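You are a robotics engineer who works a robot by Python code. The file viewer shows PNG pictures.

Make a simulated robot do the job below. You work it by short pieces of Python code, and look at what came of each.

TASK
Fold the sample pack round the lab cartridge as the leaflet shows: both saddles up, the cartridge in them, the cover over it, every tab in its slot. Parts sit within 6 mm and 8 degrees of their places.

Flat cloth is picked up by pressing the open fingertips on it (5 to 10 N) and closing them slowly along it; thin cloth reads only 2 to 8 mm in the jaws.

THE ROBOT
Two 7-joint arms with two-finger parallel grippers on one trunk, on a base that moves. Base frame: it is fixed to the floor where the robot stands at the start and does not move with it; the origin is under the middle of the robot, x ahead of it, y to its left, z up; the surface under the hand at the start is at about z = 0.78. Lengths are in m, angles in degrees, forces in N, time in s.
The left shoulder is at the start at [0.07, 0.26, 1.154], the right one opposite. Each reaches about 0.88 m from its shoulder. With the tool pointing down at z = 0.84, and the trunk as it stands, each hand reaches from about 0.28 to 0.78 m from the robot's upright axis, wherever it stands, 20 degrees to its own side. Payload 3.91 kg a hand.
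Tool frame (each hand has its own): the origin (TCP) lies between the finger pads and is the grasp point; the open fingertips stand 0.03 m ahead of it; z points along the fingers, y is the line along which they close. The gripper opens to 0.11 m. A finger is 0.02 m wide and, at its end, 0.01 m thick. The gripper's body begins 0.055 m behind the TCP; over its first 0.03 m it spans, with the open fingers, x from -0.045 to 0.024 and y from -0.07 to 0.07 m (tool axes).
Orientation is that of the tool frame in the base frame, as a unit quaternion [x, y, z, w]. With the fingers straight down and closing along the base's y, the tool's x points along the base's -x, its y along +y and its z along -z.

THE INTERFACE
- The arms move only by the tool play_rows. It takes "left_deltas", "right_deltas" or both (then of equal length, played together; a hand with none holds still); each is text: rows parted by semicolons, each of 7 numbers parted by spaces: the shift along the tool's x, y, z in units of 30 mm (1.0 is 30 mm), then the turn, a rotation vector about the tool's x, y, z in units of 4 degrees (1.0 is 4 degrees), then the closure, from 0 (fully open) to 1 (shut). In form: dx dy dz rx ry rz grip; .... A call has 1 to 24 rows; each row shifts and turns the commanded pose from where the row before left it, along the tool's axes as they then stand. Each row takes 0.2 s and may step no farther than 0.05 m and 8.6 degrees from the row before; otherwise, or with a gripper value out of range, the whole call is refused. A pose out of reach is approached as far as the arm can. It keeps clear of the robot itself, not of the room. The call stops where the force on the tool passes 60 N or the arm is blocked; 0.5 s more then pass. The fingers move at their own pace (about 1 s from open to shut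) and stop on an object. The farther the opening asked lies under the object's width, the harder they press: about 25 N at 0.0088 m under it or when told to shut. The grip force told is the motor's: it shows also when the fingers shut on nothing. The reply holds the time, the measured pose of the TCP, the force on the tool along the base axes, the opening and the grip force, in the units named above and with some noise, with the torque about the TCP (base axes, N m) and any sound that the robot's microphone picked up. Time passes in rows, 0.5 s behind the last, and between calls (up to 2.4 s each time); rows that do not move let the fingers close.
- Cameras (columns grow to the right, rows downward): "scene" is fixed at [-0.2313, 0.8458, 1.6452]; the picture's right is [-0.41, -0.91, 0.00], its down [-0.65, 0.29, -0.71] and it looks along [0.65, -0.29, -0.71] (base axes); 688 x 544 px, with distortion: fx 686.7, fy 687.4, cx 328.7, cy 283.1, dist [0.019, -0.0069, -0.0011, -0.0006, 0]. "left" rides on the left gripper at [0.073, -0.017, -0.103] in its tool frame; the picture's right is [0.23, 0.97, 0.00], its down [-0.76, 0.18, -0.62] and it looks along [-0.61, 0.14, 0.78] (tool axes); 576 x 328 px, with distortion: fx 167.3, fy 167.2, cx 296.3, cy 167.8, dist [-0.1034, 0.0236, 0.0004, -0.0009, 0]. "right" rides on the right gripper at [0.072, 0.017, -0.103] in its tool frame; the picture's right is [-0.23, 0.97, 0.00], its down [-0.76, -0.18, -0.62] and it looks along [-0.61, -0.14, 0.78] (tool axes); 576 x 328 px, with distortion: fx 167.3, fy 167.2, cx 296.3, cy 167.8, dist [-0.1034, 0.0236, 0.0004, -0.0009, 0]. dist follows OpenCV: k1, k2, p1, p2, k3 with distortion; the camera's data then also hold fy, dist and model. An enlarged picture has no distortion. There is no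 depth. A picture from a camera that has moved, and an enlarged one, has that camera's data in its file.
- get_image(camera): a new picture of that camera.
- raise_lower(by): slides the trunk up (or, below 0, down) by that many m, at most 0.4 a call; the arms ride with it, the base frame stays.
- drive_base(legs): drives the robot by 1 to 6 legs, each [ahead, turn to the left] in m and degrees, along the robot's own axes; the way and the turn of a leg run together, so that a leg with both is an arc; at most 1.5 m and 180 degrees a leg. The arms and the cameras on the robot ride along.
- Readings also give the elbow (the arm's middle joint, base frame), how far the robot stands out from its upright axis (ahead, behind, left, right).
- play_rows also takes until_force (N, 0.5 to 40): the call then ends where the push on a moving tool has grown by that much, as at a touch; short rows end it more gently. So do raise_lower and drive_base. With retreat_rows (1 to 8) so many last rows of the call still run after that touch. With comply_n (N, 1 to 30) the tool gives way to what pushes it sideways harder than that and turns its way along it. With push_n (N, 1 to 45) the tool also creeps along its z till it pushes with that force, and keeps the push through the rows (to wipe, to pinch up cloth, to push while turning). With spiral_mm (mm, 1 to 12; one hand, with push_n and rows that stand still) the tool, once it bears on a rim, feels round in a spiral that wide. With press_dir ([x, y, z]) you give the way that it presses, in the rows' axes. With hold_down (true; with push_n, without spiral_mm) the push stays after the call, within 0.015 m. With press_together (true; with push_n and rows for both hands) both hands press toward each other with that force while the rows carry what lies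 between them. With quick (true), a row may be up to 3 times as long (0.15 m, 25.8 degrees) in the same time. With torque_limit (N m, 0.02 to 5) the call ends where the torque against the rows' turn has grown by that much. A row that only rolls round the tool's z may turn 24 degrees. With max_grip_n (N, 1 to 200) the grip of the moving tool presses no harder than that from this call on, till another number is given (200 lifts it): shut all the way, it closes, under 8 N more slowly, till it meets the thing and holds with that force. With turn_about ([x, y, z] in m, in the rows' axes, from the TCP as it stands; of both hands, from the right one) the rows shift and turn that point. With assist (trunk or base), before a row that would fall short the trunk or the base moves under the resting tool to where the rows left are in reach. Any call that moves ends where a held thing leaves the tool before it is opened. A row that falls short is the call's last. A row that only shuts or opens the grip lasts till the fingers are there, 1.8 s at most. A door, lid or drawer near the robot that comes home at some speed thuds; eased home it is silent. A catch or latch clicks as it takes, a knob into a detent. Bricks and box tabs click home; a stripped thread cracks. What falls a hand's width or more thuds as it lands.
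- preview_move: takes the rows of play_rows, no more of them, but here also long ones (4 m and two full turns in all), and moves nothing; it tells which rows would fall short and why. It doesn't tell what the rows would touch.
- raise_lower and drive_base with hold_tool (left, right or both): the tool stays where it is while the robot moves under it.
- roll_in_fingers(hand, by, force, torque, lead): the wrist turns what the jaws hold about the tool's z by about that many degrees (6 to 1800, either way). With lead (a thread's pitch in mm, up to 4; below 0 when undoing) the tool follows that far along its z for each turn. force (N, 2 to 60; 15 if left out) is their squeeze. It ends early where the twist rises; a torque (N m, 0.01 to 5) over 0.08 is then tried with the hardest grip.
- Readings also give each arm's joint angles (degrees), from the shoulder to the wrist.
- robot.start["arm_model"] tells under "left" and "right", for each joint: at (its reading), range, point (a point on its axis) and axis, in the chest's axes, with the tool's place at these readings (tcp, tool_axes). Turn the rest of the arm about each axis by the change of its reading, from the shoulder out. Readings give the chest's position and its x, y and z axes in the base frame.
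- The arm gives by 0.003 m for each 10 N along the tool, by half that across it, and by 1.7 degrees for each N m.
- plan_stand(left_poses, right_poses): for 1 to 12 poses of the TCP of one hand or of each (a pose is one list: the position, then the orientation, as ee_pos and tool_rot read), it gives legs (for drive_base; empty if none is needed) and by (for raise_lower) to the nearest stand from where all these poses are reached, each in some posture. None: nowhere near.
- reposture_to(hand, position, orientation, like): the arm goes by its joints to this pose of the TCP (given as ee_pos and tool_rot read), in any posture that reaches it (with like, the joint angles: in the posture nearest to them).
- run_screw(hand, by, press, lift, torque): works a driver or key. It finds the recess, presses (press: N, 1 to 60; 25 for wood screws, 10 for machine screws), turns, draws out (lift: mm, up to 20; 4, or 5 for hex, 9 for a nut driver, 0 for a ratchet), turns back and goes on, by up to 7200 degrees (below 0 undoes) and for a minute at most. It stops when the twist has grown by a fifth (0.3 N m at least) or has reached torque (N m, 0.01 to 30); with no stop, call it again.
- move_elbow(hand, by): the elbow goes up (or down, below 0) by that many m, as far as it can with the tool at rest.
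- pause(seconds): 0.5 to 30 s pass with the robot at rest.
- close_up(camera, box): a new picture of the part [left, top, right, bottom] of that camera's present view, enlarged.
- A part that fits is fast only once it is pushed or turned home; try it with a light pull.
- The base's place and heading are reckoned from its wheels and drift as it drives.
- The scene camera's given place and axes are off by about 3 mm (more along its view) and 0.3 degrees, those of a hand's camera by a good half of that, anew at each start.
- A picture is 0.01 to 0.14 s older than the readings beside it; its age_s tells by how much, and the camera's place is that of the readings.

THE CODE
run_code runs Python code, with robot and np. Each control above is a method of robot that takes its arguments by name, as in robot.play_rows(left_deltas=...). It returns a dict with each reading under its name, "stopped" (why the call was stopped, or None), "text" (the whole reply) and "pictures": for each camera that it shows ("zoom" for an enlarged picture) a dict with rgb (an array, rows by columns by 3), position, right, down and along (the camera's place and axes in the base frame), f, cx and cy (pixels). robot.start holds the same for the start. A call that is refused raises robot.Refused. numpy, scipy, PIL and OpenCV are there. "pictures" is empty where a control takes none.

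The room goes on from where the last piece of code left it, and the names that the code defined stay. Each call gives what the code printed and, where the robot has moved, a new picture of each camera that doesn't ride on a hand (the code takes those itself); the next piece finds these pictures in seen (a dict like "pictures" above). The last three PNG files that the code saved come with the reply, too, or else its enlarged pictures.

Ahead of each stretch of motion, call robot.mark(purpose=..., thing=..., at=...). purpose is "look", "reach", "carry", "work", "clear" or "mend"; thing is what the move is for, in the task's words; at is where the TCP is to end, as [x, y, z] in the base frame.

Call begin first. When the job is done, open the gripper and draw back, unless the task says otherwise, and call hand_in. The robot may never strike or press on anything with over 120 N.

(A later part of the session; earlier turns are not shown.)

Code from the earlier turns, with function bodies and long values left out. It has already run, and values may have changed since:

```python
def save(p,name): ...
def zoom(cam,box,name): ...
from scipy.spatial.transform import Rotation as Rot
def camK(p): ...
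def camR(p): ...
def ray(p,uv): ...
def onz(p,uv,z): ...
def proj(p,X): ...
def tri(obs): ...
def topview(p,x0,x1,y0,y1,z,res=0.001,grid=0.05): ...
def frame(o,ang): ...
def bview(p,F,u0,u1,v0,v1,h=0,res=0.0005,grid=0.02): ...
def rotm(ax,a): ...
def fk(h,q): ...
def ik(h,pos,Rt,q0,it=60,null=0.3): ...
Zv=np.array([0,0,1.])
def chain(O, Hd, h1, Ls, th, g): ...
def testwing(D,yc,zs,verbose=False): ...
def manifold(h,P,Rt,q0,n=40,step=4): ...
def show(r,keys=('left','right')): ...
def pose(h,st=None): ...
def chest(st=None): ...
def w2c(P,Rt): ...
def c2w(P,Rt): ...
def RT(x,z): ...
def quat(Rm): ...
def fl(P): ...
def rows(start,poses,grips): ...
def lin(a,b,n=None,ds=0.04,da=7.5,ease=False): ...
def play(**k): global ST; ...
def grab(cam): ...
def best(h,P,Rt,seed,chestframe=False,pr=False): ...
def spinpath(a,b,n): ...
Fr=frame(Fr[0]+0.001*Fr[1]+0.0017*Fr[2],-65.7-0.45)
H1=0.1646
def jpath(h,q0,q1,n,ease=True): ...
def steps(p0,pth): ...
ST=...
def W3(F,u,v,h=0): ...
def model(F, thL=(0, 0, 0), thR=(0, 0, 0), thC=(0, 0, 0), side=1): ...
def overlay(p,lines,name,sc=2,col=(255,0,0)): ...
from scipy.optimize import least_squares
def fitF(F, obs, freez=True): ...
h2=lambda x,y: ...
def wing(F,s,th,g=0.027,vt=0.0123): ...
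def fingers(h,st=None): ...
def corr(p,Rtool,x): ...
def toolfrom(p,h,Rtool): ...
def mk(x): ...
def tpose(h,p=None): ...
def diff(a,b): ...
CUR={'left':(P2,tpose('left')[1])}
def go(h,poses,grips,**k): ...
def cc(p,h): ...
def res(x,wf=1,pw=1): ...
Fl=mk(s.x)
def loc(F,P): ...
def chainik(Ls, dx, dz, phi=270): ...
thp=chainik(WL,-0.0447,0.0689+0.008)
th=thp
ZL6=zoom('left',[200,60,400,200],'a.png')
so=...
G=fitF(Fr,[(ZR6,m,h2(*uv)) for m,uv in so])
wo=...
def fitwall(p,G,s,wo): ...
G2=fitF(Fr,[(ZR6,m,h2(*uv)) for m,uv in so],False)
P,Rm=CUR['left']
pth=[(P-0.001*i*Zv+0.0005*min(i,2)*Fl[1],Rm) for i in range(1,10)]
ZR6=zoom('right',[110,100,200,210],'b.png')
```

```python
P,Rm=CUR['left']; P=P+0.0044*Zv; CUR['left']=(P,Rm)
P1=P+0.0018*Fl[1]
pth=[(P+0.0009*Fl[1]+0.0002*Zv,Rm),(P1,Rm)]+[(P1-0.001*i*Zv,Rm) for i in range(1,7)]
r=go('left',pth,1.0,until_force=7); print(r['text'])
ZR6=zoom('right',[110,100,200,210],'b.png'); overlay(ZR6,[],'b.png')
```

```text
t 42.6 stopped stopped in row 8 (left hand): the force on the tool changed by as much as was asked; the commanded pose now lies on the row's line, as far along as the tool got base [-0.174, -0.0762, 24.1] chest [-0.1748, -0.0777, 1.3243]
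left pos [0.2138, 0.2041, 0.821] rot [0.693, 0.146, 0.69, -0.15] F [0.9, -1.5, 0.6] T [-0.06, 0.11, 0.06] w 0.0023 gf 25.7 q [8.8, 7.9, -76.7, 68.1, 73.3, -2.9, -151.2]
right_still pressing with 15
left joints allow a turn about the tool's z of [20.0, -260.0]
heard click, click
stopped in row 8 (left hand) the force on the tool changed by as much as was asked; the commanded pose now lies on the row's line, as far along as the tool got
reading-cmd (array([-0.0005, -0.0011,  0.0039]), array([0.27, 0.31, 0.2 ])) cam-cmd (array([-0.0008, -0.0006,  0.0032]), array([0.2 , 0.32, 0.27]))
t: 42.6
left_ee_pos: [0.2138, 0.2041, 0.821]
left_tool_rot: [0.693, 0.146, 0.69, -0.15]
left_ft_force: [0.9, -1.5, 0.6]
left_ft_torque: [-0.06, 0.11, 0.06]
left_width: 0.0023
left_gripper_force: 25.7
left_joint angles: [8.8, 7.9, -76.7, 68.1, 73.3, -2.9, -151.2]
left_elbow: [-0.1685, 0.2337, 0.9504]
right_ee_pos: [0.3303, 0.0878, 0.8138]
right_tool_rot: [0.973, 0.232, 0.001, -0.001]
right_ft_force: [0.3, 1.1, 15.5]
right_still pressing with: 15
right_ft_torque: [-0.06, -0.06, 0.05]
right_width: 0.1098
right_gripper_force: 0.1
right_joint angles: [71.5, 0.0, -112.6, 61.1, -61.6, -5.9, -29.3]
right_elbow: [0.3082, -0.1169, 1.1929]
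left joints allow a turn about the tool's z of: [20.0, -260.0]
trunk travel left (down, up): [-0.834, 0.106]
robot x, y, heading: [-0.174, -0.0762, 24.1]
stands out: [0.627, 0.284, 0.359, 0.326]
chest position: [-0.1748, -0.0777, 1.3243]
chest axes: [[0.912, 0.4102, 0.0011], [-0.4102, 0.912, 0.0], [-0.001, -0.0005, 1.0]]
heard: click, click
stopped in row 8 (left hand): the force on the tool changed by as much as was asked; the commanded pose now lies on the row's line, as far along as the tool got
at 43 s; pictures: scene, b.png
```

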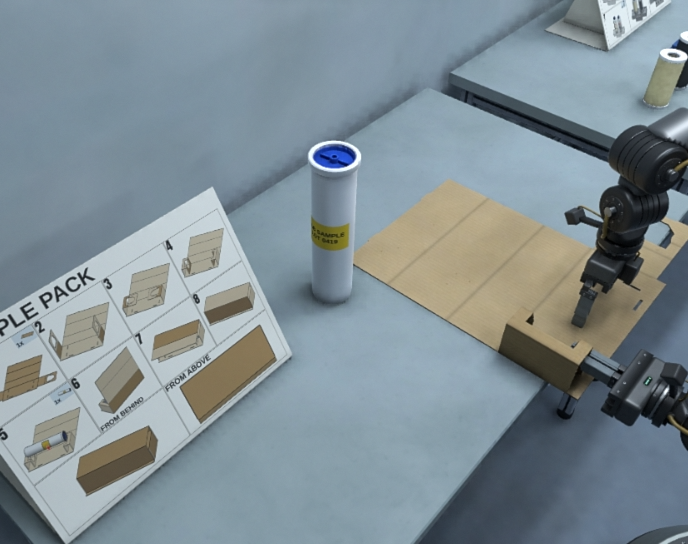

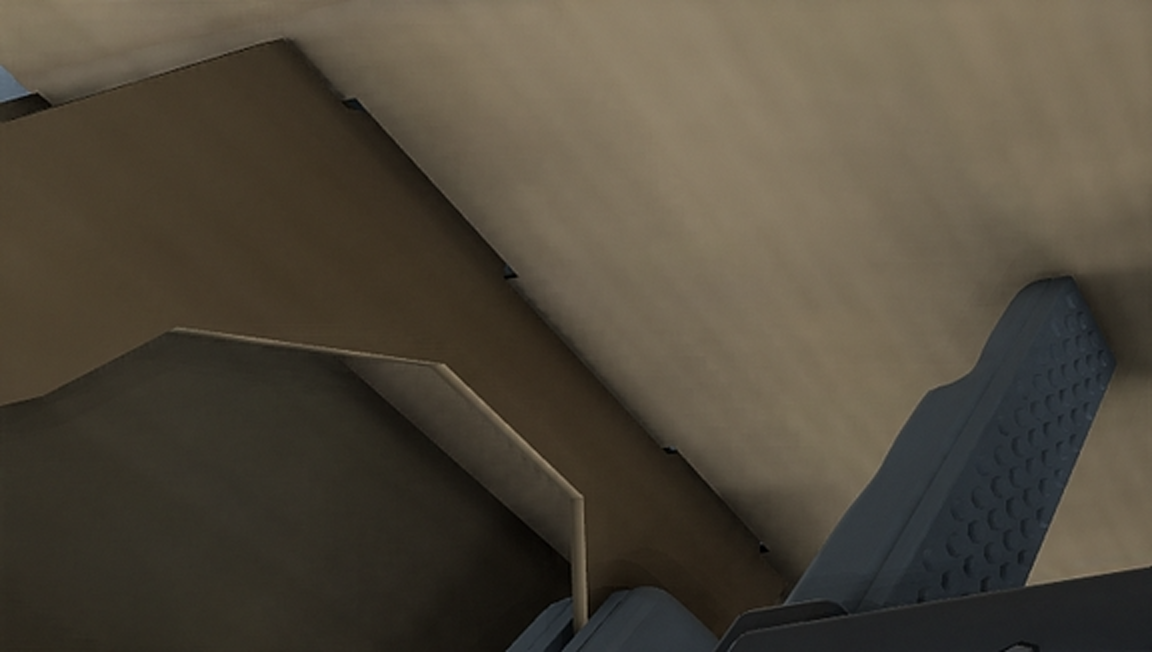

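```python
P,Rm=CUR['left']; P=P+0.0054*Zv-0.0002*Zv; CUR['left']=(tpose('left')[0]+0.001*Zv,Rm); P=CUR['left'][0]
robot.mark(purpose='clear',thing='left saddle',at=fl(P-0.06*Fl[2]))
pth=[(P,Rm),(P-0.012*Fl[2],Rm),(P-0.036*Fl[2],Rm),(P-0.06*Fl[2]+0.006*Zv,Rm)]
r=go('left',pth,0.84)
ZR6=zoom('right',[110,100,200,210],'b.png')
ZL6=zoom('left',[200,30,400,170],'a.png'); overlay(cc(ZL6,'left'),model(Fl,thL=(90,90,90)),'a.png')
Ph=Fl[0]-0.032*Fl[1]+0.080*Fl[2]+0.03*Zv; Rh=RT(Fl[2],-Zv)
p0=CUR['left']
p2=lin(p0,(Ph+0.09*Zv-0.03*Fl[2],Rh),n=6)+[(Ph,Rh)]
print(robot.preview_move(left_deltas=rows(p0,p2,0))['text'])
q=np.array(ST['left_joint angles'])
for P,Rt in p2:
    q,ep,er,mg,pts=ik('left',*w2c(P,Rt),q,it=30); print(q.round(0),round(ep,4),round(mg),pts[3])
PgR,RgR=wing(Fr,1,(0,0,0)); PupR=PgR-0.065*Fr[2]+0.10*Zv
bR=best('right',PupR,RgR,[-13,19,-36,77,42,22,118]); print(bR)
q0=np.array(ST['right_joint angles'])
q0=ik('right',*w2c(pose('right')[0]+0.06*Zv,pose('right')[1]),q0,null=0)[0]
for t in np.linspace(0,1,9):
    p,Rm,pts,_=fk('right',q0+(bR[2]-q0)*t); print(round(t,1),p,Rm[:,2].round(2),pts[3])
```

```text
t 44.7 stopped None base [-0.174, -0.0762, 24.1] chest [-0.1749, -0.0775, 1.3246]
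left pos [0.1587, 0.1817, 0.8252] rot [0.692, 0.144, 0.691, -0.147] F [0.4, -0.6, -0.3] T [0.0, -0.01, 0.01] w 0.0174 gf 0.0 q [0.1, 9.7, -73.2, 77.1, 73.1, 3.6, -158.4]
right_still pressing with 15
left joints allow a turn about the tool's z of [20.0, -270.0]
reading-cmd (array([ 0.    ,  0.0014, -0.002 ]), array([ 0.22,  0.13, -0.19])) cam-cmd (array([ 0.0004,  0.0017, -0.0029]), array([ 0.34,  0.28, -0.19]))
left hand would fall short: row 3, 4, 6, 7 (row 3: joint 5, 7 at its end (1 is at the shoulder); short by 0.025 m and 16.0 degrees; the last pose is in reach with the trunk moved by -0.3 m; with assist the robot looks for a place from which the rows are in reach)
[   2.   11.  -73.   92.   70.  -18. -170.] 0.0 2 [ 0.0945  0.3039 -0.3762]
[  14.   11.  -84.   99.   81.  -45. -172.] 0.0001 0 [ 0.1668  0.3038 -0.3644]
[  52.   16. -117.  107.   38.  -88. -102.] 0.0 27 [ 0.3535  0.3403 -0.2391]
[  23.   12.  -58.  105.   -5.  -92. -117.] 0.0 23 [ 0.2293  0.3103 -0.3407]
[  17.   -7.  -28.   97.  -25. -103. -127.] 0.0 12 [ 0.2024  0.1985 -0.3503]
[  23.  -17.  -17.   85.  -21. -113. -138.] 0.0 2 [ 0.2348  0.1405 -0.3203]
[  32.  -12.  -17.   57.  -52.  -91. -107.] 0.0 11 [ 0.2904  0.1704 -0.2956]
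(2, np.float64(40.26899950721891), array([-22.8576,  30.3822, -31.1161, 103.731 ,  41.0817,   9.1354, 113.0373]), array([-0.0357, -0.438 , -0.3184]))
0.0 [ 0.5281 -0.0565 -0.4514] [ 0.  0. -1.] [ 0.4377 -0.2522 -0.0934]
0.1 [ 0.4573  0.0346 -0.4871] [-0.14  0.39 -0.91] [ 0.4108 -0.2734 -0.1663]
0.2 [ 0.4162  0.1005 -0.4806] [-0.15  0.71 -0.69] [ 0.3688 -0.2955 -0.2313]
0.4 [ 0.4112  0.1267 -0.457 ] [-0.01  0.9  -0.43] [ 0.3138 -0.3184 -0.285 ]
0.5 [ 0.432   0.1057 -0.4384] [ 0.24  0.95 -0.21] [ 0.2486 -0.3418 -0.3248]
0.6 [ 0.4578  0.0382 -0.4354] [ 0.54  0.84 -0.08] [ 0.177  -0.3657 -0.3485]
0.8 [ 0.4676 -0.067  -0.4447] [ 0.79  0.61 -0.03] [ 0.103  -0.3899 -0.3553]
0.9 [ 0.4484 -0.195  -0.4527] [ 0.95  0.31 -0.02] [ 0.0307 -0.414  -0.3449]
1.0 [ 0.3991 -0.3281 -0.4436] [ 1.   -0.01 -0.  ] [-0.0357 -0.438  -0.3184]
at 45 s; pictures: scene, b.png, a.png
```

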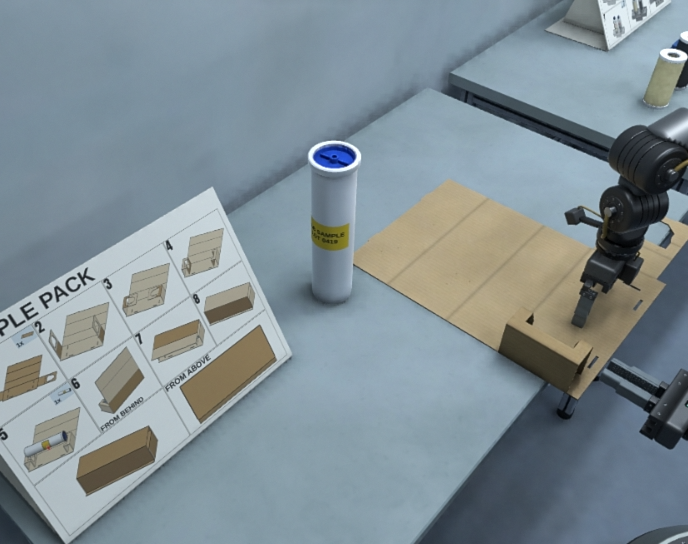

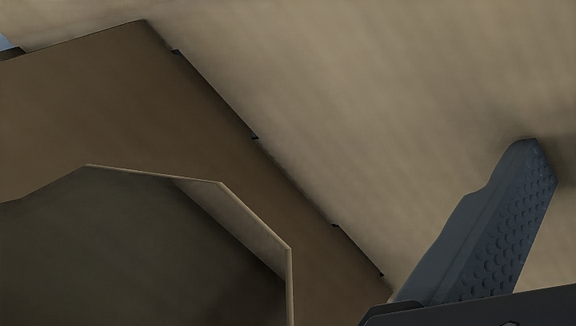

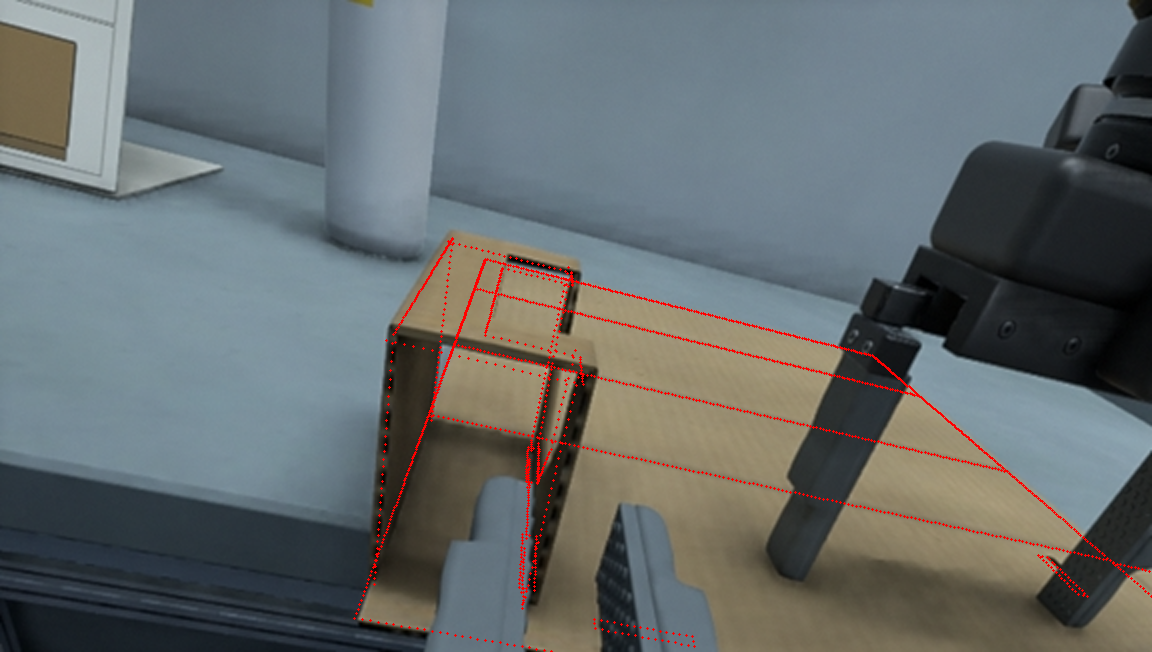

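```python
def bez(pts,n):
    from math import comb
    pts=np.array(pts); m=len(pts)-1
    return [sum(comb(m,k)*t**k*(1-t)**(m-k)*pts[k] for k in range(m+1)) for t in n]
def slerp(Ra,Rb,t): return Ra@Rot.from_rotvec(t*Rot.from_matrix(Ra.T@Rb).as_rotvec()).as_matrix()
def simq(h,pth,q=None,null=0.1,every=2):
    q=np.array(ST[h+'_joint angles']) if q is None else q
    for i,(P,Rt) in enumerate(pth):
        q,ep,er,mg,pts=ik(h,*w2c(P,Rt),q,it=12,null=null)
        if i%every==every-1: print(i,q.round(0),round(ep,4),round(mg),pts[3].round(2),w2c(P,Rt)[0].round(3))
    return q
p0=tpose('right'); CUR['right']=p0
PupR=PgR-0.065*Fr[2]+0.085*Zv
ts=np.arange(1,23)/22
pos=bez([p0[0],p0[0]+0.13*Zv,p0[0]+0.13*Zv+0.15*Fr[1],PupR+0.07*Zv+0.04*Fr[2],PupR],ts)
pthR=[(P,slerp(p0[1],RgR,np.clip((t-0.12)/0.88,0,1))) for P,t in zip(pos,ts)]
print(steps(p0,pthR)); simq('right',pthR)
print(robot.preview_move(right_deltas=rows(p0,pthR,0))['text'])
print(robot.preview_move(right_deltas=rows(p0,pthR[1::2]+[(PgR,RgR)]+[wing(Fr,1,(t,t,t)) for t in range(10,91,10)],0))['text'])
```

```text
(np.float64(0.02214328075218708), np.float64(6.095592868700823))
1 [  75.    4. -109.   69.  -67.   -8.  -26.] 0.0 17 [ 0.43 -0.25 -0.11] [ 0.528 -0.063 -0.471]
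3 [  79.    5. -110.   79.  -70.  -13.  -23.] 0.0 14 [ 0.44 -0.27 -0.08] [ 0.526 -0.082 -0.441]
5 [  83.    6. -115.   89.  -74.  -21.  -19.] 0.0 10 [ 0.44 -0.27 -0.06] [ 0.522 -0.109 -0.42 ]
7 [  86.    5. -122.   99.  -77.  -29.  -13.] 0.0 7 [ 0.45 -0.27 -0.04] [ 0.515 -0.143 -0.406]
9 [  89.    3. -131.  107.  -80.  -38.   -5.] 0.0 4 [ 0.45 -0.26 -0.03] [ 0.504 -0.179 -0.399]
11 [  89.   -5. -147.  114.  -84.  -46.   10.] 0.0001 0 [ 0.44 -0.21 -0.03] [ 0.49  -0.216 -0.397]
13 [  86.  -17. -147.  122.  -84.  -48.   35.] 0.1367 0 [ 0.42 -0.13 -0.05] [ 0.473 -0.251 -0.4  ]
15 [  81.  -23. -147.  127.  -84.  -41.   56.] 0.2038 0 [ 0.4  -0.1  -0.08] [ 0.454 -0.282 -0.407]
17 [  72.  -23. -147.  126.  -84.  -29.   64.] 0.2392 0 [ 0.39 -0.1  -0.13] [ 0.435 -0.306 -0.419]
19 [  63.  -23. -147.  120.  -84.  -17.   63.] 0.2803 0 [ 0.36 -0.1  -0.18] [ 0.416 -0.322 -0.436]
21 [  55.  -23. -147.  108.  -84.  -10.   55.] 0.3172 0 [ 0.33 -0.1  -0.22] [ 0.399 -0.328 -0.459]
right hand would fall short: row 13, 14, 15, 16, 17, 18, 19, 20, 21, 22 (row 13: joint 3, 5 at its end (1 is at the shoulder); short by 0.019 m and 6.0 degrees; another posture of the arm reaches the last pose; with assist the robot looks for a place from which the rows are in reach)
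right hand would fall short: row 7, 8, 9, 10, 11, 12, 13, 14, 15, 16, 17, 18 (row 7: joint 3, 5 at its end (1 is at the shoulder); short by 0.039 m and 12.0 degrees; another posture of the arm reaches the last pose; with assist the robot looks for a place from which the rows are in reach)
at 45 s; pictures: scene
```

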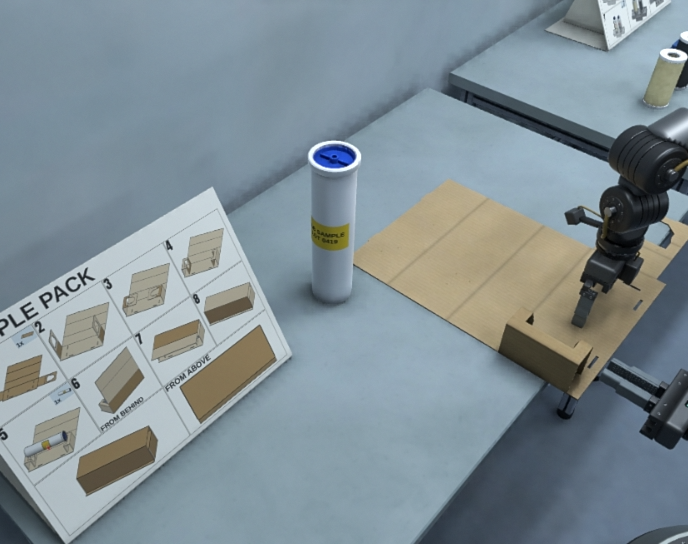

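```python
def guided(h,q0,q1,pos,ts):
    out=[];qs=[]; q0=np.array(q0,float);q1=np.array(q1,float)
    W=np.array([1,1,0.3,1,0.1,0.1,0.0])
    for P,t in zip(pos,ts):
        q=q0+(q1-q0)*t; Pc=w2c(P,np.eye(3))[0]
        for k in range(20):
            p,Rm,pts,axs=fk(h,q); J=np.cross(axs,p-pts).T
            q=q+np.degrees(W*(J.T@np.linalg.solve((J*W)@J.T+1e-5*np.eye(3),Pc-p)))
        out.append((P,c2w(p,Rm)[1])); qs.append(q)
    return out,qs
bR=best('right',PupR,RgR,[-13,19,-36,77,42,22,118]); print(bR)
ts=np.arange(1,25)/24
pos=bez([p0[0],p0[0]+0.13*Zv,p0[0]+0.13*Zv+0.15*Fr[1],PupR+0.07*Zv+0.04*Fr[2],PupR],ts)
tt=np.clip((ts-0.04)/0.96,0,1)
pthR,qs=guided('right',ST['right_joint angles'],bR[2],pos,tt); pthR[-1]=(PupR,RgR)
print(steps(p0,pthR))
for q,(P,Rm) in list(zip(qs,pthR))[1::2]: print(q.round(0),w2c(P,Rm)[0].round(3),w2c(P,Rm)[1][:,2].round(2))
simq('right',pthR)
print(robot.preview_move(right_deltas=rows(p0,pthR,0))['text'])
print(robot.preview_move(right_deltas=rows(p0,pthR[1::2]+[(PgR,RgR)]+[wing(Fr,1,(t,t,t)) for t in range(10,91,10)],0))['text'])
```

```text
(2, np.float64(43.01336572656633), array([-22.9866,  28.0741, -28.8963, 100.4525,  38.5838,  11.8386, 113.2677]), array([-0.0384, -0.4253, -0.3243]))
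(np.float64(0.020403849247143488), np.float64(12.219951277959458))
[  75.    8. -109.   73.  -58.   -5.  -23.] [ 0.528 -0.062 -0.474] [-0.01  0.14 -0.99]
[  73.   21. -102.   83.  -50.   -3.  -10.] [ 0.526 -0.078 -0.445] [ 0.    0.38 -0.92]
[ 66.  33. -94.  91. -42.  -1.   2.] [ 0.523 -0.102 -0.424] [ 0.07  0.59 -0.81]
[ 58.  42. -85.  97. -33.   1.  14.] [ 0.517 -0.131 -0.41 ] [ 0.18  0.72 -0.67]
[ 46.  50. -77. 101. -23.   2.  27.] [ 0.509 -0.164 -0.401] [ 0.31  0.78 -0.54]
[ 34.  55. -68. 104. -14.   4.  39.] [ 0.497 -0.198 -0.397] [ 0.44  0.79 -0.43]
[ 21.  57. -60. 106.  -4.   5.  51.] [ 0.483 -0.231 -0.397] [ 0.56  0.76 -0.33]
[  9.  58. -52. 107.   5.   7.  64.] [ 0.467 -0.262 -0.402] [ 0.68  0.69 -0.25]
[ -3.  56. -44. 107.  14.   8.  76.] [ 0.45  -0.289 -0.41 ] [ 0.79  0.59 -0.18]
[-14.  50. -37. 106.  23.  10.  89.] [ 0.431 -0.31  -0.422] [ 0.89  0.44 -0.1 ]
[-20.  40. -32. 104.  31.  11. 101.] [ 0.414 -0.323 -0.438] [ 0.97  0.23 -0.03]
[-23.  28. -29. 100.  39.  12. 113.] [ 0.399 -0.328 -0.459] [ 1.   -0.01 -0.  ]
1 [  73.    9. -105.   72.  -61.   -7.  -25.] 0.0 23 [ 0.43 -0.29 -0.12] [ 0.528 -0.062 -0.474]
3 [ 69.  22. -94.  82. -56.  -6. -14.] 0.0 28 [ 0.41 -0.37 -0.13] [ 0.526 -0.078 -0.445]
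5 [ 62.  33. -85.  90. -48.  -3.  -2.] 0.0 36 [ 0.37 -0.44 -0.16] [ 0.523 -0.102 -0.424]
7 [ 52.  42. -76.  96. -39.  -1.  11.] 0.0 45 [ 0.31 -0.49 -0.18] [ 0.517 -0.131 -0.41 ]
9 [ 42.  49. -69. 101. -28.   2.  24.] 0.0 43 [ 0.26 -0.53 -0.2 ] [ 0.509 -0.164 -0.401]
11 [ 31.  54. -63. 104. -17.   4.  38.] 0.0 40 [ 0.21 -0.55 -0.2 ] [ 0.497 -0.198 -0.397]
13 [ 20.  57. -57. 106.  -6.   5.  51.] 0.0 38 [ 0.16 -0.56 -0.21] [ 0.483 -0.231 -0.397]
15 [  9.  58. -53. 107.   6.   7.  64.] 0.0 37 [ 0.12 -0.57 -0.21] [ 0.467 -0.262 -0.402]
17 [ -1.  57. -49. 107.  17.   8.  77.] 0.0 37 [ 0.09 -0.57 -0.23] [ 0.45  -0.289 -0.41 ]
19 [-10.  52. -45. 106.  28.   9.  91.] 0.0 38 [ 0.05 -0.55 -0.25] [ 0.431 -0.31  -0.422]
21 [-17.  43. -40. 103.  38.   9. 104.] 0.0 41 [ 0.01 -0.5  -0.28] [ 0.414 -0.323 -0.438]
23 [-21.  31. -35. 100.  45.  10. 116.] 0.0 39 [-0.02 -0.44 -0.32] [ 0.399 -0.328 -0.459]
every row is in reach
every row is in reach
at 45 s; pictures: scene
```

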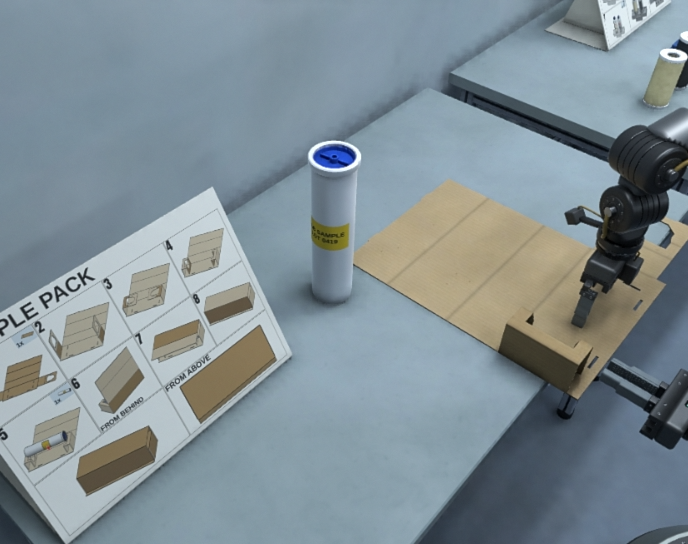

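```python
CUR['left']=tpose('left'); pl=CUR['left']
Ph=Fl[0]-0.030*Fl[1]+0.082*Fl[2]+0.03*Zv; Rh=RT(Fl[2],-Zv); Pha=Ph+0.012*Zv
for seed in ([32,-12,-17,57,-52,-91,-107],[71,0,-112,61,-61,-6,-29]):
    Pc,Rc=w2c(Pha,Rh); q=ik('left',Pc,Rc,seed,null=0)[0]
    for a in manifold('left',Pc,Rc,q,n=30,step=5)[::4]: print(a[0],round(a[1]),a[2].round(0),a[3].round(2))
    print()
```

```text
-29 -26 [  30.  -18.  -33.   57.   55.  -94. -198.] [ 0.27  0.13 -0.29]
-25 -13 [  29.  -16.  -33.   62.   41.  -95. -185.] [ 0.27  0.14 -0.3 ]
-21 0 [  27.  -14.  -31.   65.   26.  -96. -172.] [ 0.26  0.15 -0.31]
-17 9 [  27.  -14.  -28.   66.   10.  -96. -160.] [ 0.26  0.16 -0.31]
-13 9 [  27.  -14.  -24.   67.   -5.  -96. -148.] [ 0.26  0.16 -0.31]
-9 9 [  27.  -14.  -20.   66.  -21.  -96. -136.] [ 0.26  0.16 -0.31]
-5 9 [  29.  -14.  -17.   63.  -36.  -96. -123.] [ 0.27  0.16 -0.31]
-1 9 [  31.  -14.  -15.   59.  -50.  -95. -111.] [ 0.29  0.16 -0.3 ]
2 10 [  34.  -13.  -15.   55.  -60.  -93. -101.] [ 0.3   0.17 -0.29]
6 11 [ 38. -12. -19.  49. -71. -87. -87.] [ 0.32  0.17 -0.27]
10 6 [ 43. -10. -28.  45. -78. -78. -76.] [ 0.34  0.18 -0.25]
14 4 [ 47.  -8. -40.  43. -80. -66. -67.] [ 0.36  0.19 -0.23]
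18 3 [ 52.  -7. -53.  43. -81. -54. -59.] [ 0.37  0.19 -0.22]
22 5 [ 56.  -6. -66.  44. -79. -42. -53.] [ 0.39  0.2  -0.2 ]
26 7 [ 60.  -5. -79.  46. -77. -30. -46.] [ 0.4   0.2  -0.18]

-29 -49 [  88.  -34. -196.   66.   16.   21.   41.] [ 0.39  0.05 -0.04]
-25 -37 [  89.  -30. -184.   67.    4.   22.   31.] [ 0.4   0.07 -0.04]
-21 -26 [  89.  -25. -173.   67.   -8.   22.   22.] [ 0.41  0.1  -0.04]
-17 -15 [  87.  -20. -162.   66.  -21.   21.   12.] [ 0.42  0.12 -0.05]
-13 -3 [  85.  -16. -150.   64.  -33.   18.    2.] [ 0.43  0.14 -0.06]
-9 8 [  81.  -12. -139.   61.  -44.   13.   -7.] [ 0.43  0.16 -0.08]
-5 14 [  77.   -9. -127.   58.  -54.    7.  -17.] [ 0.43  0.17 -0.1 ]
-1 16 [  73.   -7. -115.   54.  -62.   -1.  -25.] [ 0.42  0.18 -0.12]
2 17 [  69.   -6. -105.   52.  -67.   -8.  -31.] [ 0.42  0.19 -0.14]
6 11 [ 65.  -5. -92.  48. -73. -19. -39.] [ 0.41  0.19 -0.16]
10 7 [ 60.  -5. -79.  46. -77. -30. -46.] [ 0.4   0.2  -0.18]
14 5 [ 56.  -6. -66.  44. -79. -42. -53.] [ 0.39  0.2  -0.2 ]
18 3 [ 51.  -7. -52.  43. -81. -54. -60.] [ 0.37  0.19 -0.22]
22 4 [ 47.  -8. -39.  43. -80. -67. -67.] [ 0.36  0.19 -0.24]
26 6 [ 43. -10. -27.  45. -78. -78. -76.] [ 0.34  0.18 -0.25]
at 45 s; pictures: none, as the robot has not moved
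```

```python
def handpts(P,Rm,w=0.11):
    pts=[(x,s*(w/2+o),z) for x in (-.01,.01) for s in (-1,1) for o in (0,0.012) for z in (0.03,0,-0.03)]
    pts+=[(x,y,z) for x in (-.045,.024) for y in (-.07,-0.035,0,0.035,.07) for z in (-.055,-.085,-.11)]
    pts+=[(x,y,z) for x in (.06,.1) for y in (-.035,.035) for z in (-.09,-.13)]
    pts+=[(0.048*np.cos(a),0.048*np.sin(a),z) for a in np.arange(8)*np.pi/4 for z in (-.14,-.19,-.23)]
    return P+np.array(pts)@Rm.T
n=34; ts=np.arange(1,n+1)/n; te=0.7*ts+0.3*(3*ts**2-2*ts**3)
pos=bez([p0[0],p0[0]+0.13*Zv,p0[0]+0.13*Zv+0.15*Fr[1],PupR+0.07*Zv+0.04*Fr[2],PupR],ts)
pthR,qs=guided('right',ST['right_joint angles'],bR[2],pos,np.clip((ts-0.04)/0.96,0,1)); pthR[-1]=(PupR,RgR)
qh=ik('left',*w2c(Pha,Rh),[29,-14,-17,63,-36,-96,-123],null=0)[0]
tl=np.clip((ts-0.2)/0.8,0,1); tl=0.5*tl+0.5*(3*tl**2-2*tl**3)
pos=bez([pl[0],pl[0]+0.09*Zv,Pha+0.12*Zv-0.08*Fl[2],Pha+0.08*Zv,Pha],tl)
pthL,qs=guided('left',ST['left_joint angles'],qh,pos,tl); 
# take out the model's offset at both ends
dR0=pl[1]@pthL[0][1].T; dR1=Rh@pthL[-1][1].T
pthL=[(P,slerp(dR0,dR1,t)@Rm) for (P,Rm),t in zip(pthL,tl)]
print(steps(p0,pthR),steps(pl,pthL))
gl=np.clip(0.84*(1-(tl-0.15)/0.5),0,0.84); gr=np.clip((ts-0.15)*1.2,0,0.73)
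for i in range(1,n,3):
    A=handpts(*pthL[i],0.11*(1-gl[i])); B=handpts(*pthR[i],0.11*(1-gr[i]))
    la=np.array([loc(Fl,p) for p in A]); sad=np.linalg.norm(np.maximum(0,np.maximum([-0.167,0.018,0]-la,la-[-0.118,0.14,0.07])),axis=1).min()
    print(i,'hands',np.linalg.norm(A[:,None]-B[None],axis=2).min().round(3),'saddle',sad.round(3),'zL',A[:,2].min().round(3),'zR',B[:,2].min().round(3))
simq('left',pthL,every=3)
print(robot.preview_move(left_deltas=rows(pl,pthL[1::2]+[(Ph,Rh)],0),right_deltas=rows(p0,pthR[1::2]+[pthR[-1]],0))['text'])
```

```text
(np.float64(0.01465159804934983), np.float64(8.638592311212163)) (np.float64(0.010643524046818637), np.float64(5.0246359912363605))
1 hands 0.103 saddle 0.027 zL 0.777 zR 0.807
4 hands 0.129 saddle 0.027 zL 0.777 zR 0.823
7 hands 0.172 saddle 0.027 zL 0.785 zR 0.841
10 hands 0.181 saddle 0.024 zL 0.803 zR 0.861
13 hands 0.177 saddle 0.02 zL 0.828 zR 0.882
16 hands 0.168 saddle 0.023 zL 0.851 zR 0.872
19 hands 0.168 saddle 0.031 zL 0.864 zR 0.86
22 hands 0.178 saddle 0.027 zL 0.851 zR 0.842
25 hands 0.207 saddle 0.024 zL 0.837 zR 0.83
28 hands 0.229 saddle 0.02 zL 0.82 zR 0.824
31 hands 0.252 saddle 0.021 zL 0.804 zR 0.809
2 [  -1.    9.  -70.   77.   71.    5. -159.] 0.0 13 [ 0.07  0.29 -0.38] [ 0.41   0.1   -0.501]
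5 [  -2.    9.  -69.   77.   70.    6. -160.] 0.0 12 [ 0.07  0.29 -0.38] [ 0.41   0.1   -0.501]
8 [  -3.   11.  -68.   87.   67.    1. -157.] 0.0 15 [ 0.06  0.3  -0.38] [ 0.411  0.098 -0.484]
11 [  -3.   14.  -67.   99.   61.  -10. -152.] 0.0 20 [ 0.06  0.33 -0.37] [ 0.416  0.091 -0.456]
14 [   0.   18.  -67.  109.   55.  -23. -146.] 0.0 26 [ 0.08  0.35 -0.37] [ 0.427  0.075 -0.432]
17 [   7.   20.  -68.  113.   46.  -38. -139.] 0.0 31 [ 0.13  0.36 -0.36] [ 0.445  0.055 -0.416]
20 [  17.   22.  -68.  113.   32.  -53. -124.] 0.0 31 [ 0.18  0.37 -0.34] [ 0.469  0.035 -0.413]
23 [ 22.  18. -57. 108.  -9. -66. -98.] 0.0 36 [ 0.22  0.35 -0.33] [ 0.494  0.021 -0.424]
26 [ 21.   3. -33.  96. -48. -76. -90.] 0.0 26 [ 0.23  0.26 -0.34] [ 0.515  0.014 -0.444]
29 [ 25.  -8. -19.  79. -60. -87. -95.] 0.0 15 [ 0.25  0.2  -0.33] [ 0.527  0.011 -0.47 ]
32 [  31.  -13.  -15.   62.  -58.  -93. -102.] 0.0 10 [ 0.28  0.17 -0.3 ] [ 0.531  0.011 -0.494]
every row is in reach
at 45 s; pictures: scene
```

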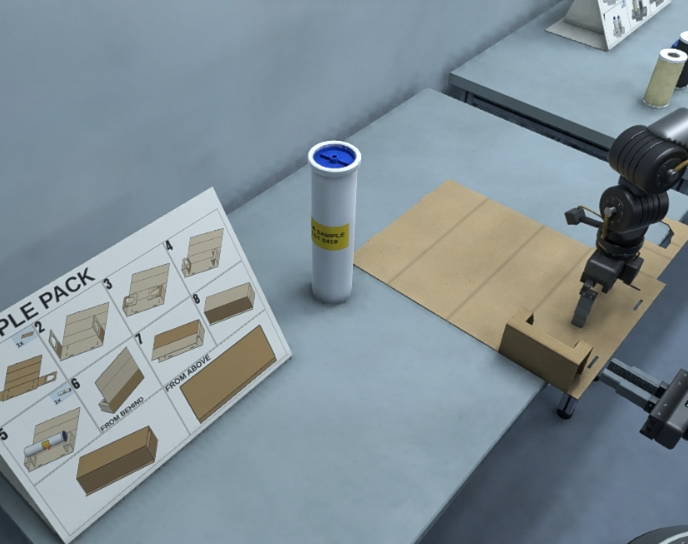

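```python
def resample(p0,pth,n):
    a=[p0]+list(pth); out=[]
    for t in np.arange(1,n+1)/n*len(pth):
        i=min(int(t),len(pth)-1); f=t-i
        out.append((a[i][0]+(a[i+1][0]-a[i][0])*f,slerp(a[i][1],a[i+1][1],f)))
    return out
def rs(g,n): return np.interp(np.arange(1,n+1)/n,np.arange(1,len(g)+1)/len(g),g)
A=resample(pl,pthL,36); B=resample(p0,pthR,36); gA=rs(gl,36); gB=rs(gr,36); print(steps(pl,A),steps(p0,B))
def go2(A,gA,B,gB,**k):
    r=play(left_deltas=rows(CUR['left'],A,gA),right_deltas=rows(CUR['right'],B,gB),**k)
    CUR['left'],CUR['right']=A[-1],B[-1]; show(r)
    for h in CUR: print(h,'cam-cmd',diff(tpose(h),CUR[h]))
    return r
def ok(r): return r['stopped'] is None and not any('out of reach' in k for k in r)
robot.mark(purpose='reach',thing='right saddle',at=fl(PgR))
r=go2(A[:18],gA[:18],B[:18],gB[:18])
if ok(r): r=go2(A[18:],gA[18:],B[18:],gB[18:])
L7=grab('left'); overlay(cc(L7,'left'),model(Fl,thL=(90,90,90)),'a.png')
ZR7=zoom('right',[76,0,276,175],'b.png'); overlay(ZR7,model(Fr,thL=(90,90,90)),'b.png')
```

```text
(np.float64(0.010046102317641593), np.float64(4.745058023789085)) (np.float64(0.013837620379941462), np.float64(8.154203099100878))
t 49.5 stopped None base [-0.174, -0.0762, 24.1] chest [-0.1732, -0.0796, 1.3241]
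left pos [0.1982, 0.1575, 0.9075] rot [0.762, 0.296, 0.557, 0.145] F [-0.4, 0.1, -0.1] T [0.0, -0.01, 0.02] w 0.0532 gf 0.1 q [5.6, 20.1, -70.0, 112.7, 52.3, -32.6, -141.1]
right pos [0.3598, -0.0539, 0.9216] rot [0.62, -0.573, -0.329, -0.424] F [0.4, 0.6, 0.2] T [0.04, 0.02, -0.01] w 0.0635 gf 0.0 q [32.9, 54.2, -67.5, 103.6, -13.6, 3.8, 38.6]
left joints allow a turn about the tool's z of [30.0, -330.0]
right joints allow a turn about the tool's z of [140.0, -220.0]
left cam-cmd (array([ 0.0004, -0.0016,  0.0011]), array([-0.23, -0.49,  0.22]))
right cam-cmd (array([-0.0013, -0.0015, -0.0072]), array([ 0.05,  0.48, -0.23]))
t 53.8 stopped None base [-0.174, -0.0762, 24.1] chest [-0.1733, -0.0797, 1.3243]
left pos [0.3053, 0.1506, 0.8273] rot [0.978, 0.207, 0.004, 0.0] F [0.3, 0.1, -0.9] T [-0.02, -0.02, -0.02] w 0.108 gf 0.1 q [33.8, -13.2, -14.2, 55.9, -63.1, -93.0, -98.3]
right pos [0.3224, -0.2139, 0.8599] rot [0.389, 0.592, 0.59, 0.386] F [1.0, -0.1, -0.3] T [-0.01, 0.0, 0.0] w 0.0294 gf 0.0 q [-17.4, 33.7, -43.5, 98.1, 52.5, 9.0, 118.4]
left joints allow a turn about the tool's z of [170.0, 0.0]
right joints allow a turn about the tool's z of [60.0, -300.0]
left cam-cmd (array([0.0001, 0.0001, 0.0026]), array([-0.04, -0.45, -0.04]))
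right cam-cmd (array([-0.0032,  0.0002, -0.0067]), array([-0.09,  0.18, -0.17]))
at 54 s; pictures: scene, a.png, b.png
```

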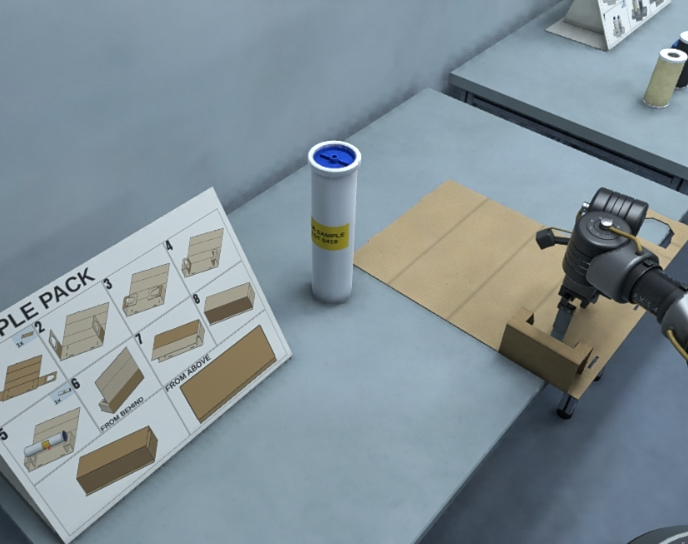

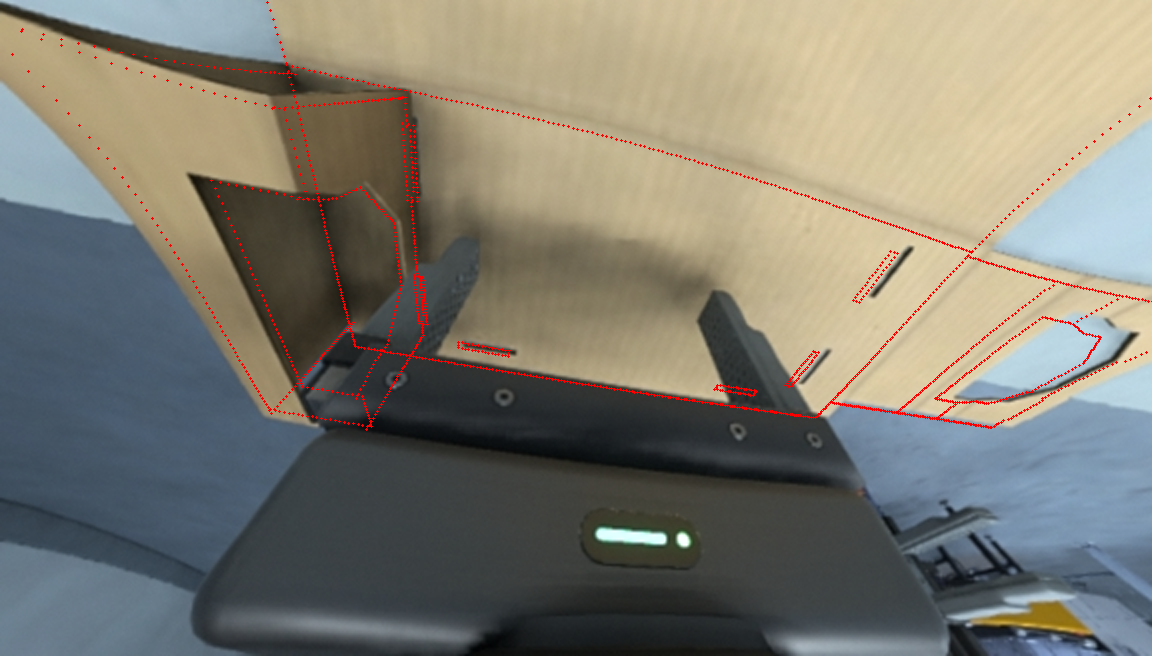

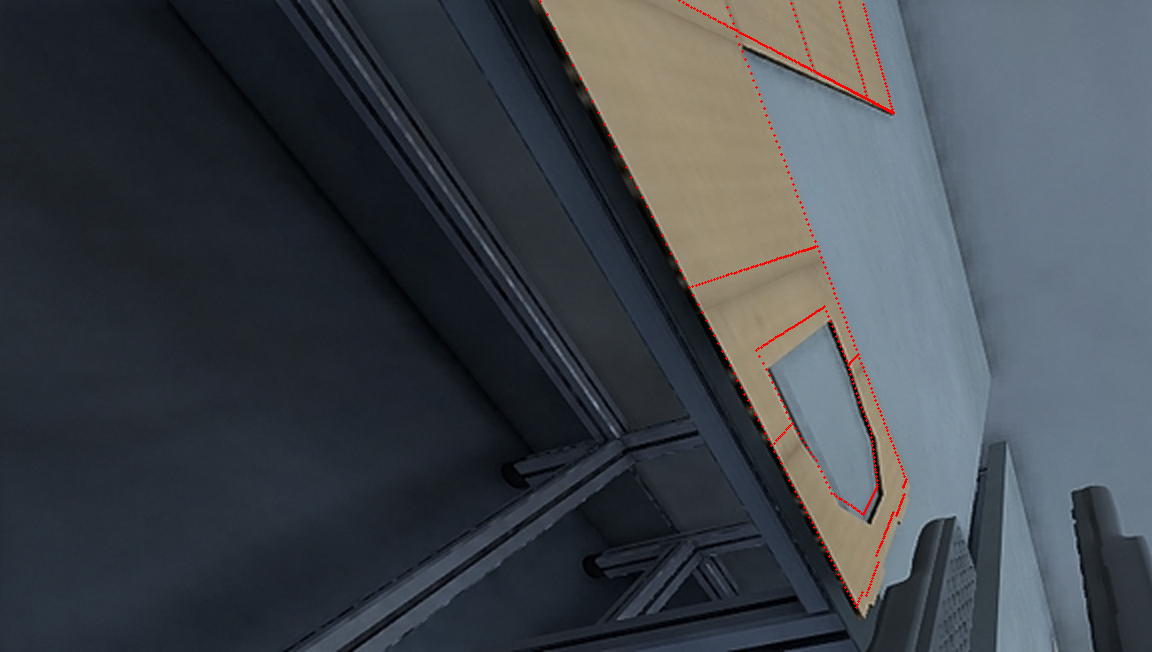

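```python
robot.mark(purpose='work',thing='sample pack',at=fl(Ph))
CUR['left']=tpose('left')
pth=[(CUR['left'][0]-0.006*Zv,Rh),(CUR['left'][0]-0.010*Zv,Rh)]; pth+=[pth[-1]]*3
go('left',pth,0.0,push_n=15,hold_down=True)
obsR=[(ZR7,(H1,0.1397,0),h2(742,46)),(ZR7,(0.2536,0.119,0),h2(831,321)),(ZR7,(0.2536,0.039,0),h2(767,369)),(ZR7,(0.3455,0.0183,0),h2(864,613)),(ZR7,(H1,0.465,0),h2(894,112)),(ZR7,(0.3275,0.0943,0),h2(882,492))]
Fr2=fitF(Fr,obsR)
CUR['right']=tpose('right')
Pg,Rg=wing(Fr2,1,(0,0,0)); Ppre=Pg-0.039*Fr2[2]
robot.mark(purpose='reach',thing='right saddle',at=fl(Pg))
mid=(Pg-0.05*Fr2[2]+0.02*Zv,Rg)
go('right',lin(CUR['right'],mid,n=3)+lin(mid,(Ppre,Rg),n=2),0.73)
ZR8=zoom('right',[176,20,356,200],'a.png'); overlay(ZR8,model(Fr2)+fingers('right'),'a.png')
ZR9=zoom('right',[226,110,326,170],'b.png'); overlay(ZR9,[],'b.png')
ZL9=zoom('left',[330,90,576,230],'c.png'); overlay(ZL9,[],'c.png')
```

```text
t 55.3 stopped None base [-0.174, -0.0762, 24.1] chest [-0.1741, -0.0792, 1.3252]
left pos [0.3068, 0.1509, 0.8114] rot [0.978, 0.207, -0.001, 0.0] F [-2.0, 1.0, 15.3] T [0.09, 0.09, 0.01] w 0.1079 gf 0.0 q [35.2, -11.7, -18.6, 52.1, -59.7, -88.1, -98.9]
left_mean force [-3.09, 0.82, 18.41]
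left_still pressing with 15
right_mean force [0.01, 0.07, -0.31]
left joints allow a turn about the tool's z of [170.0, -40.0]
reading-cmd (array([ 0.0007,  0.0002, -0.0063]), array([-0.02,  0.11, -0.06])) cam-cmd (array([ 0.0005, -0.0009, -0.0054]), array([-0.13,  0.21,  0.01]))
du,dv,dang,dz [ 0.007  -0.0017  0.8802 -0.0001] res [-0.5  0.8 -0.3 -1.4  0.5 -0.4  0.1  0.9 -0.5  0.2  0.4 -0.1]
t 57.5 stopped None base [-0.174, -0.0762, 24.1] chest [-0.1742, -0.0791, 1.3253]
right pos [0.3549, -0.2074, 0.7821] rot [0.384, 0.595, 0.595, 0.38] F [-0.4, -0.1, 0.1] T [0.01, 0.03, 0.0] w 0.0294 gf 0.2 q [-9.9, 25.4, -40.6, 73.5, 47.6, 20.4, 128.2]
left_still pressing with 15
right joints allow a turn about the tool's z of [100.0, -320.0]
reading-cmd (array([0.0013, 0.0004, 0.0007]), array([ 0.17,  0.27, -0.13])) cam-cmd (array([ 0.0012,  0.0014, -0.0001]), array([ 0.3 ,  0.22, -0.13]))
at 58 s; pictures: scene, a.png, b.png, c.png
```

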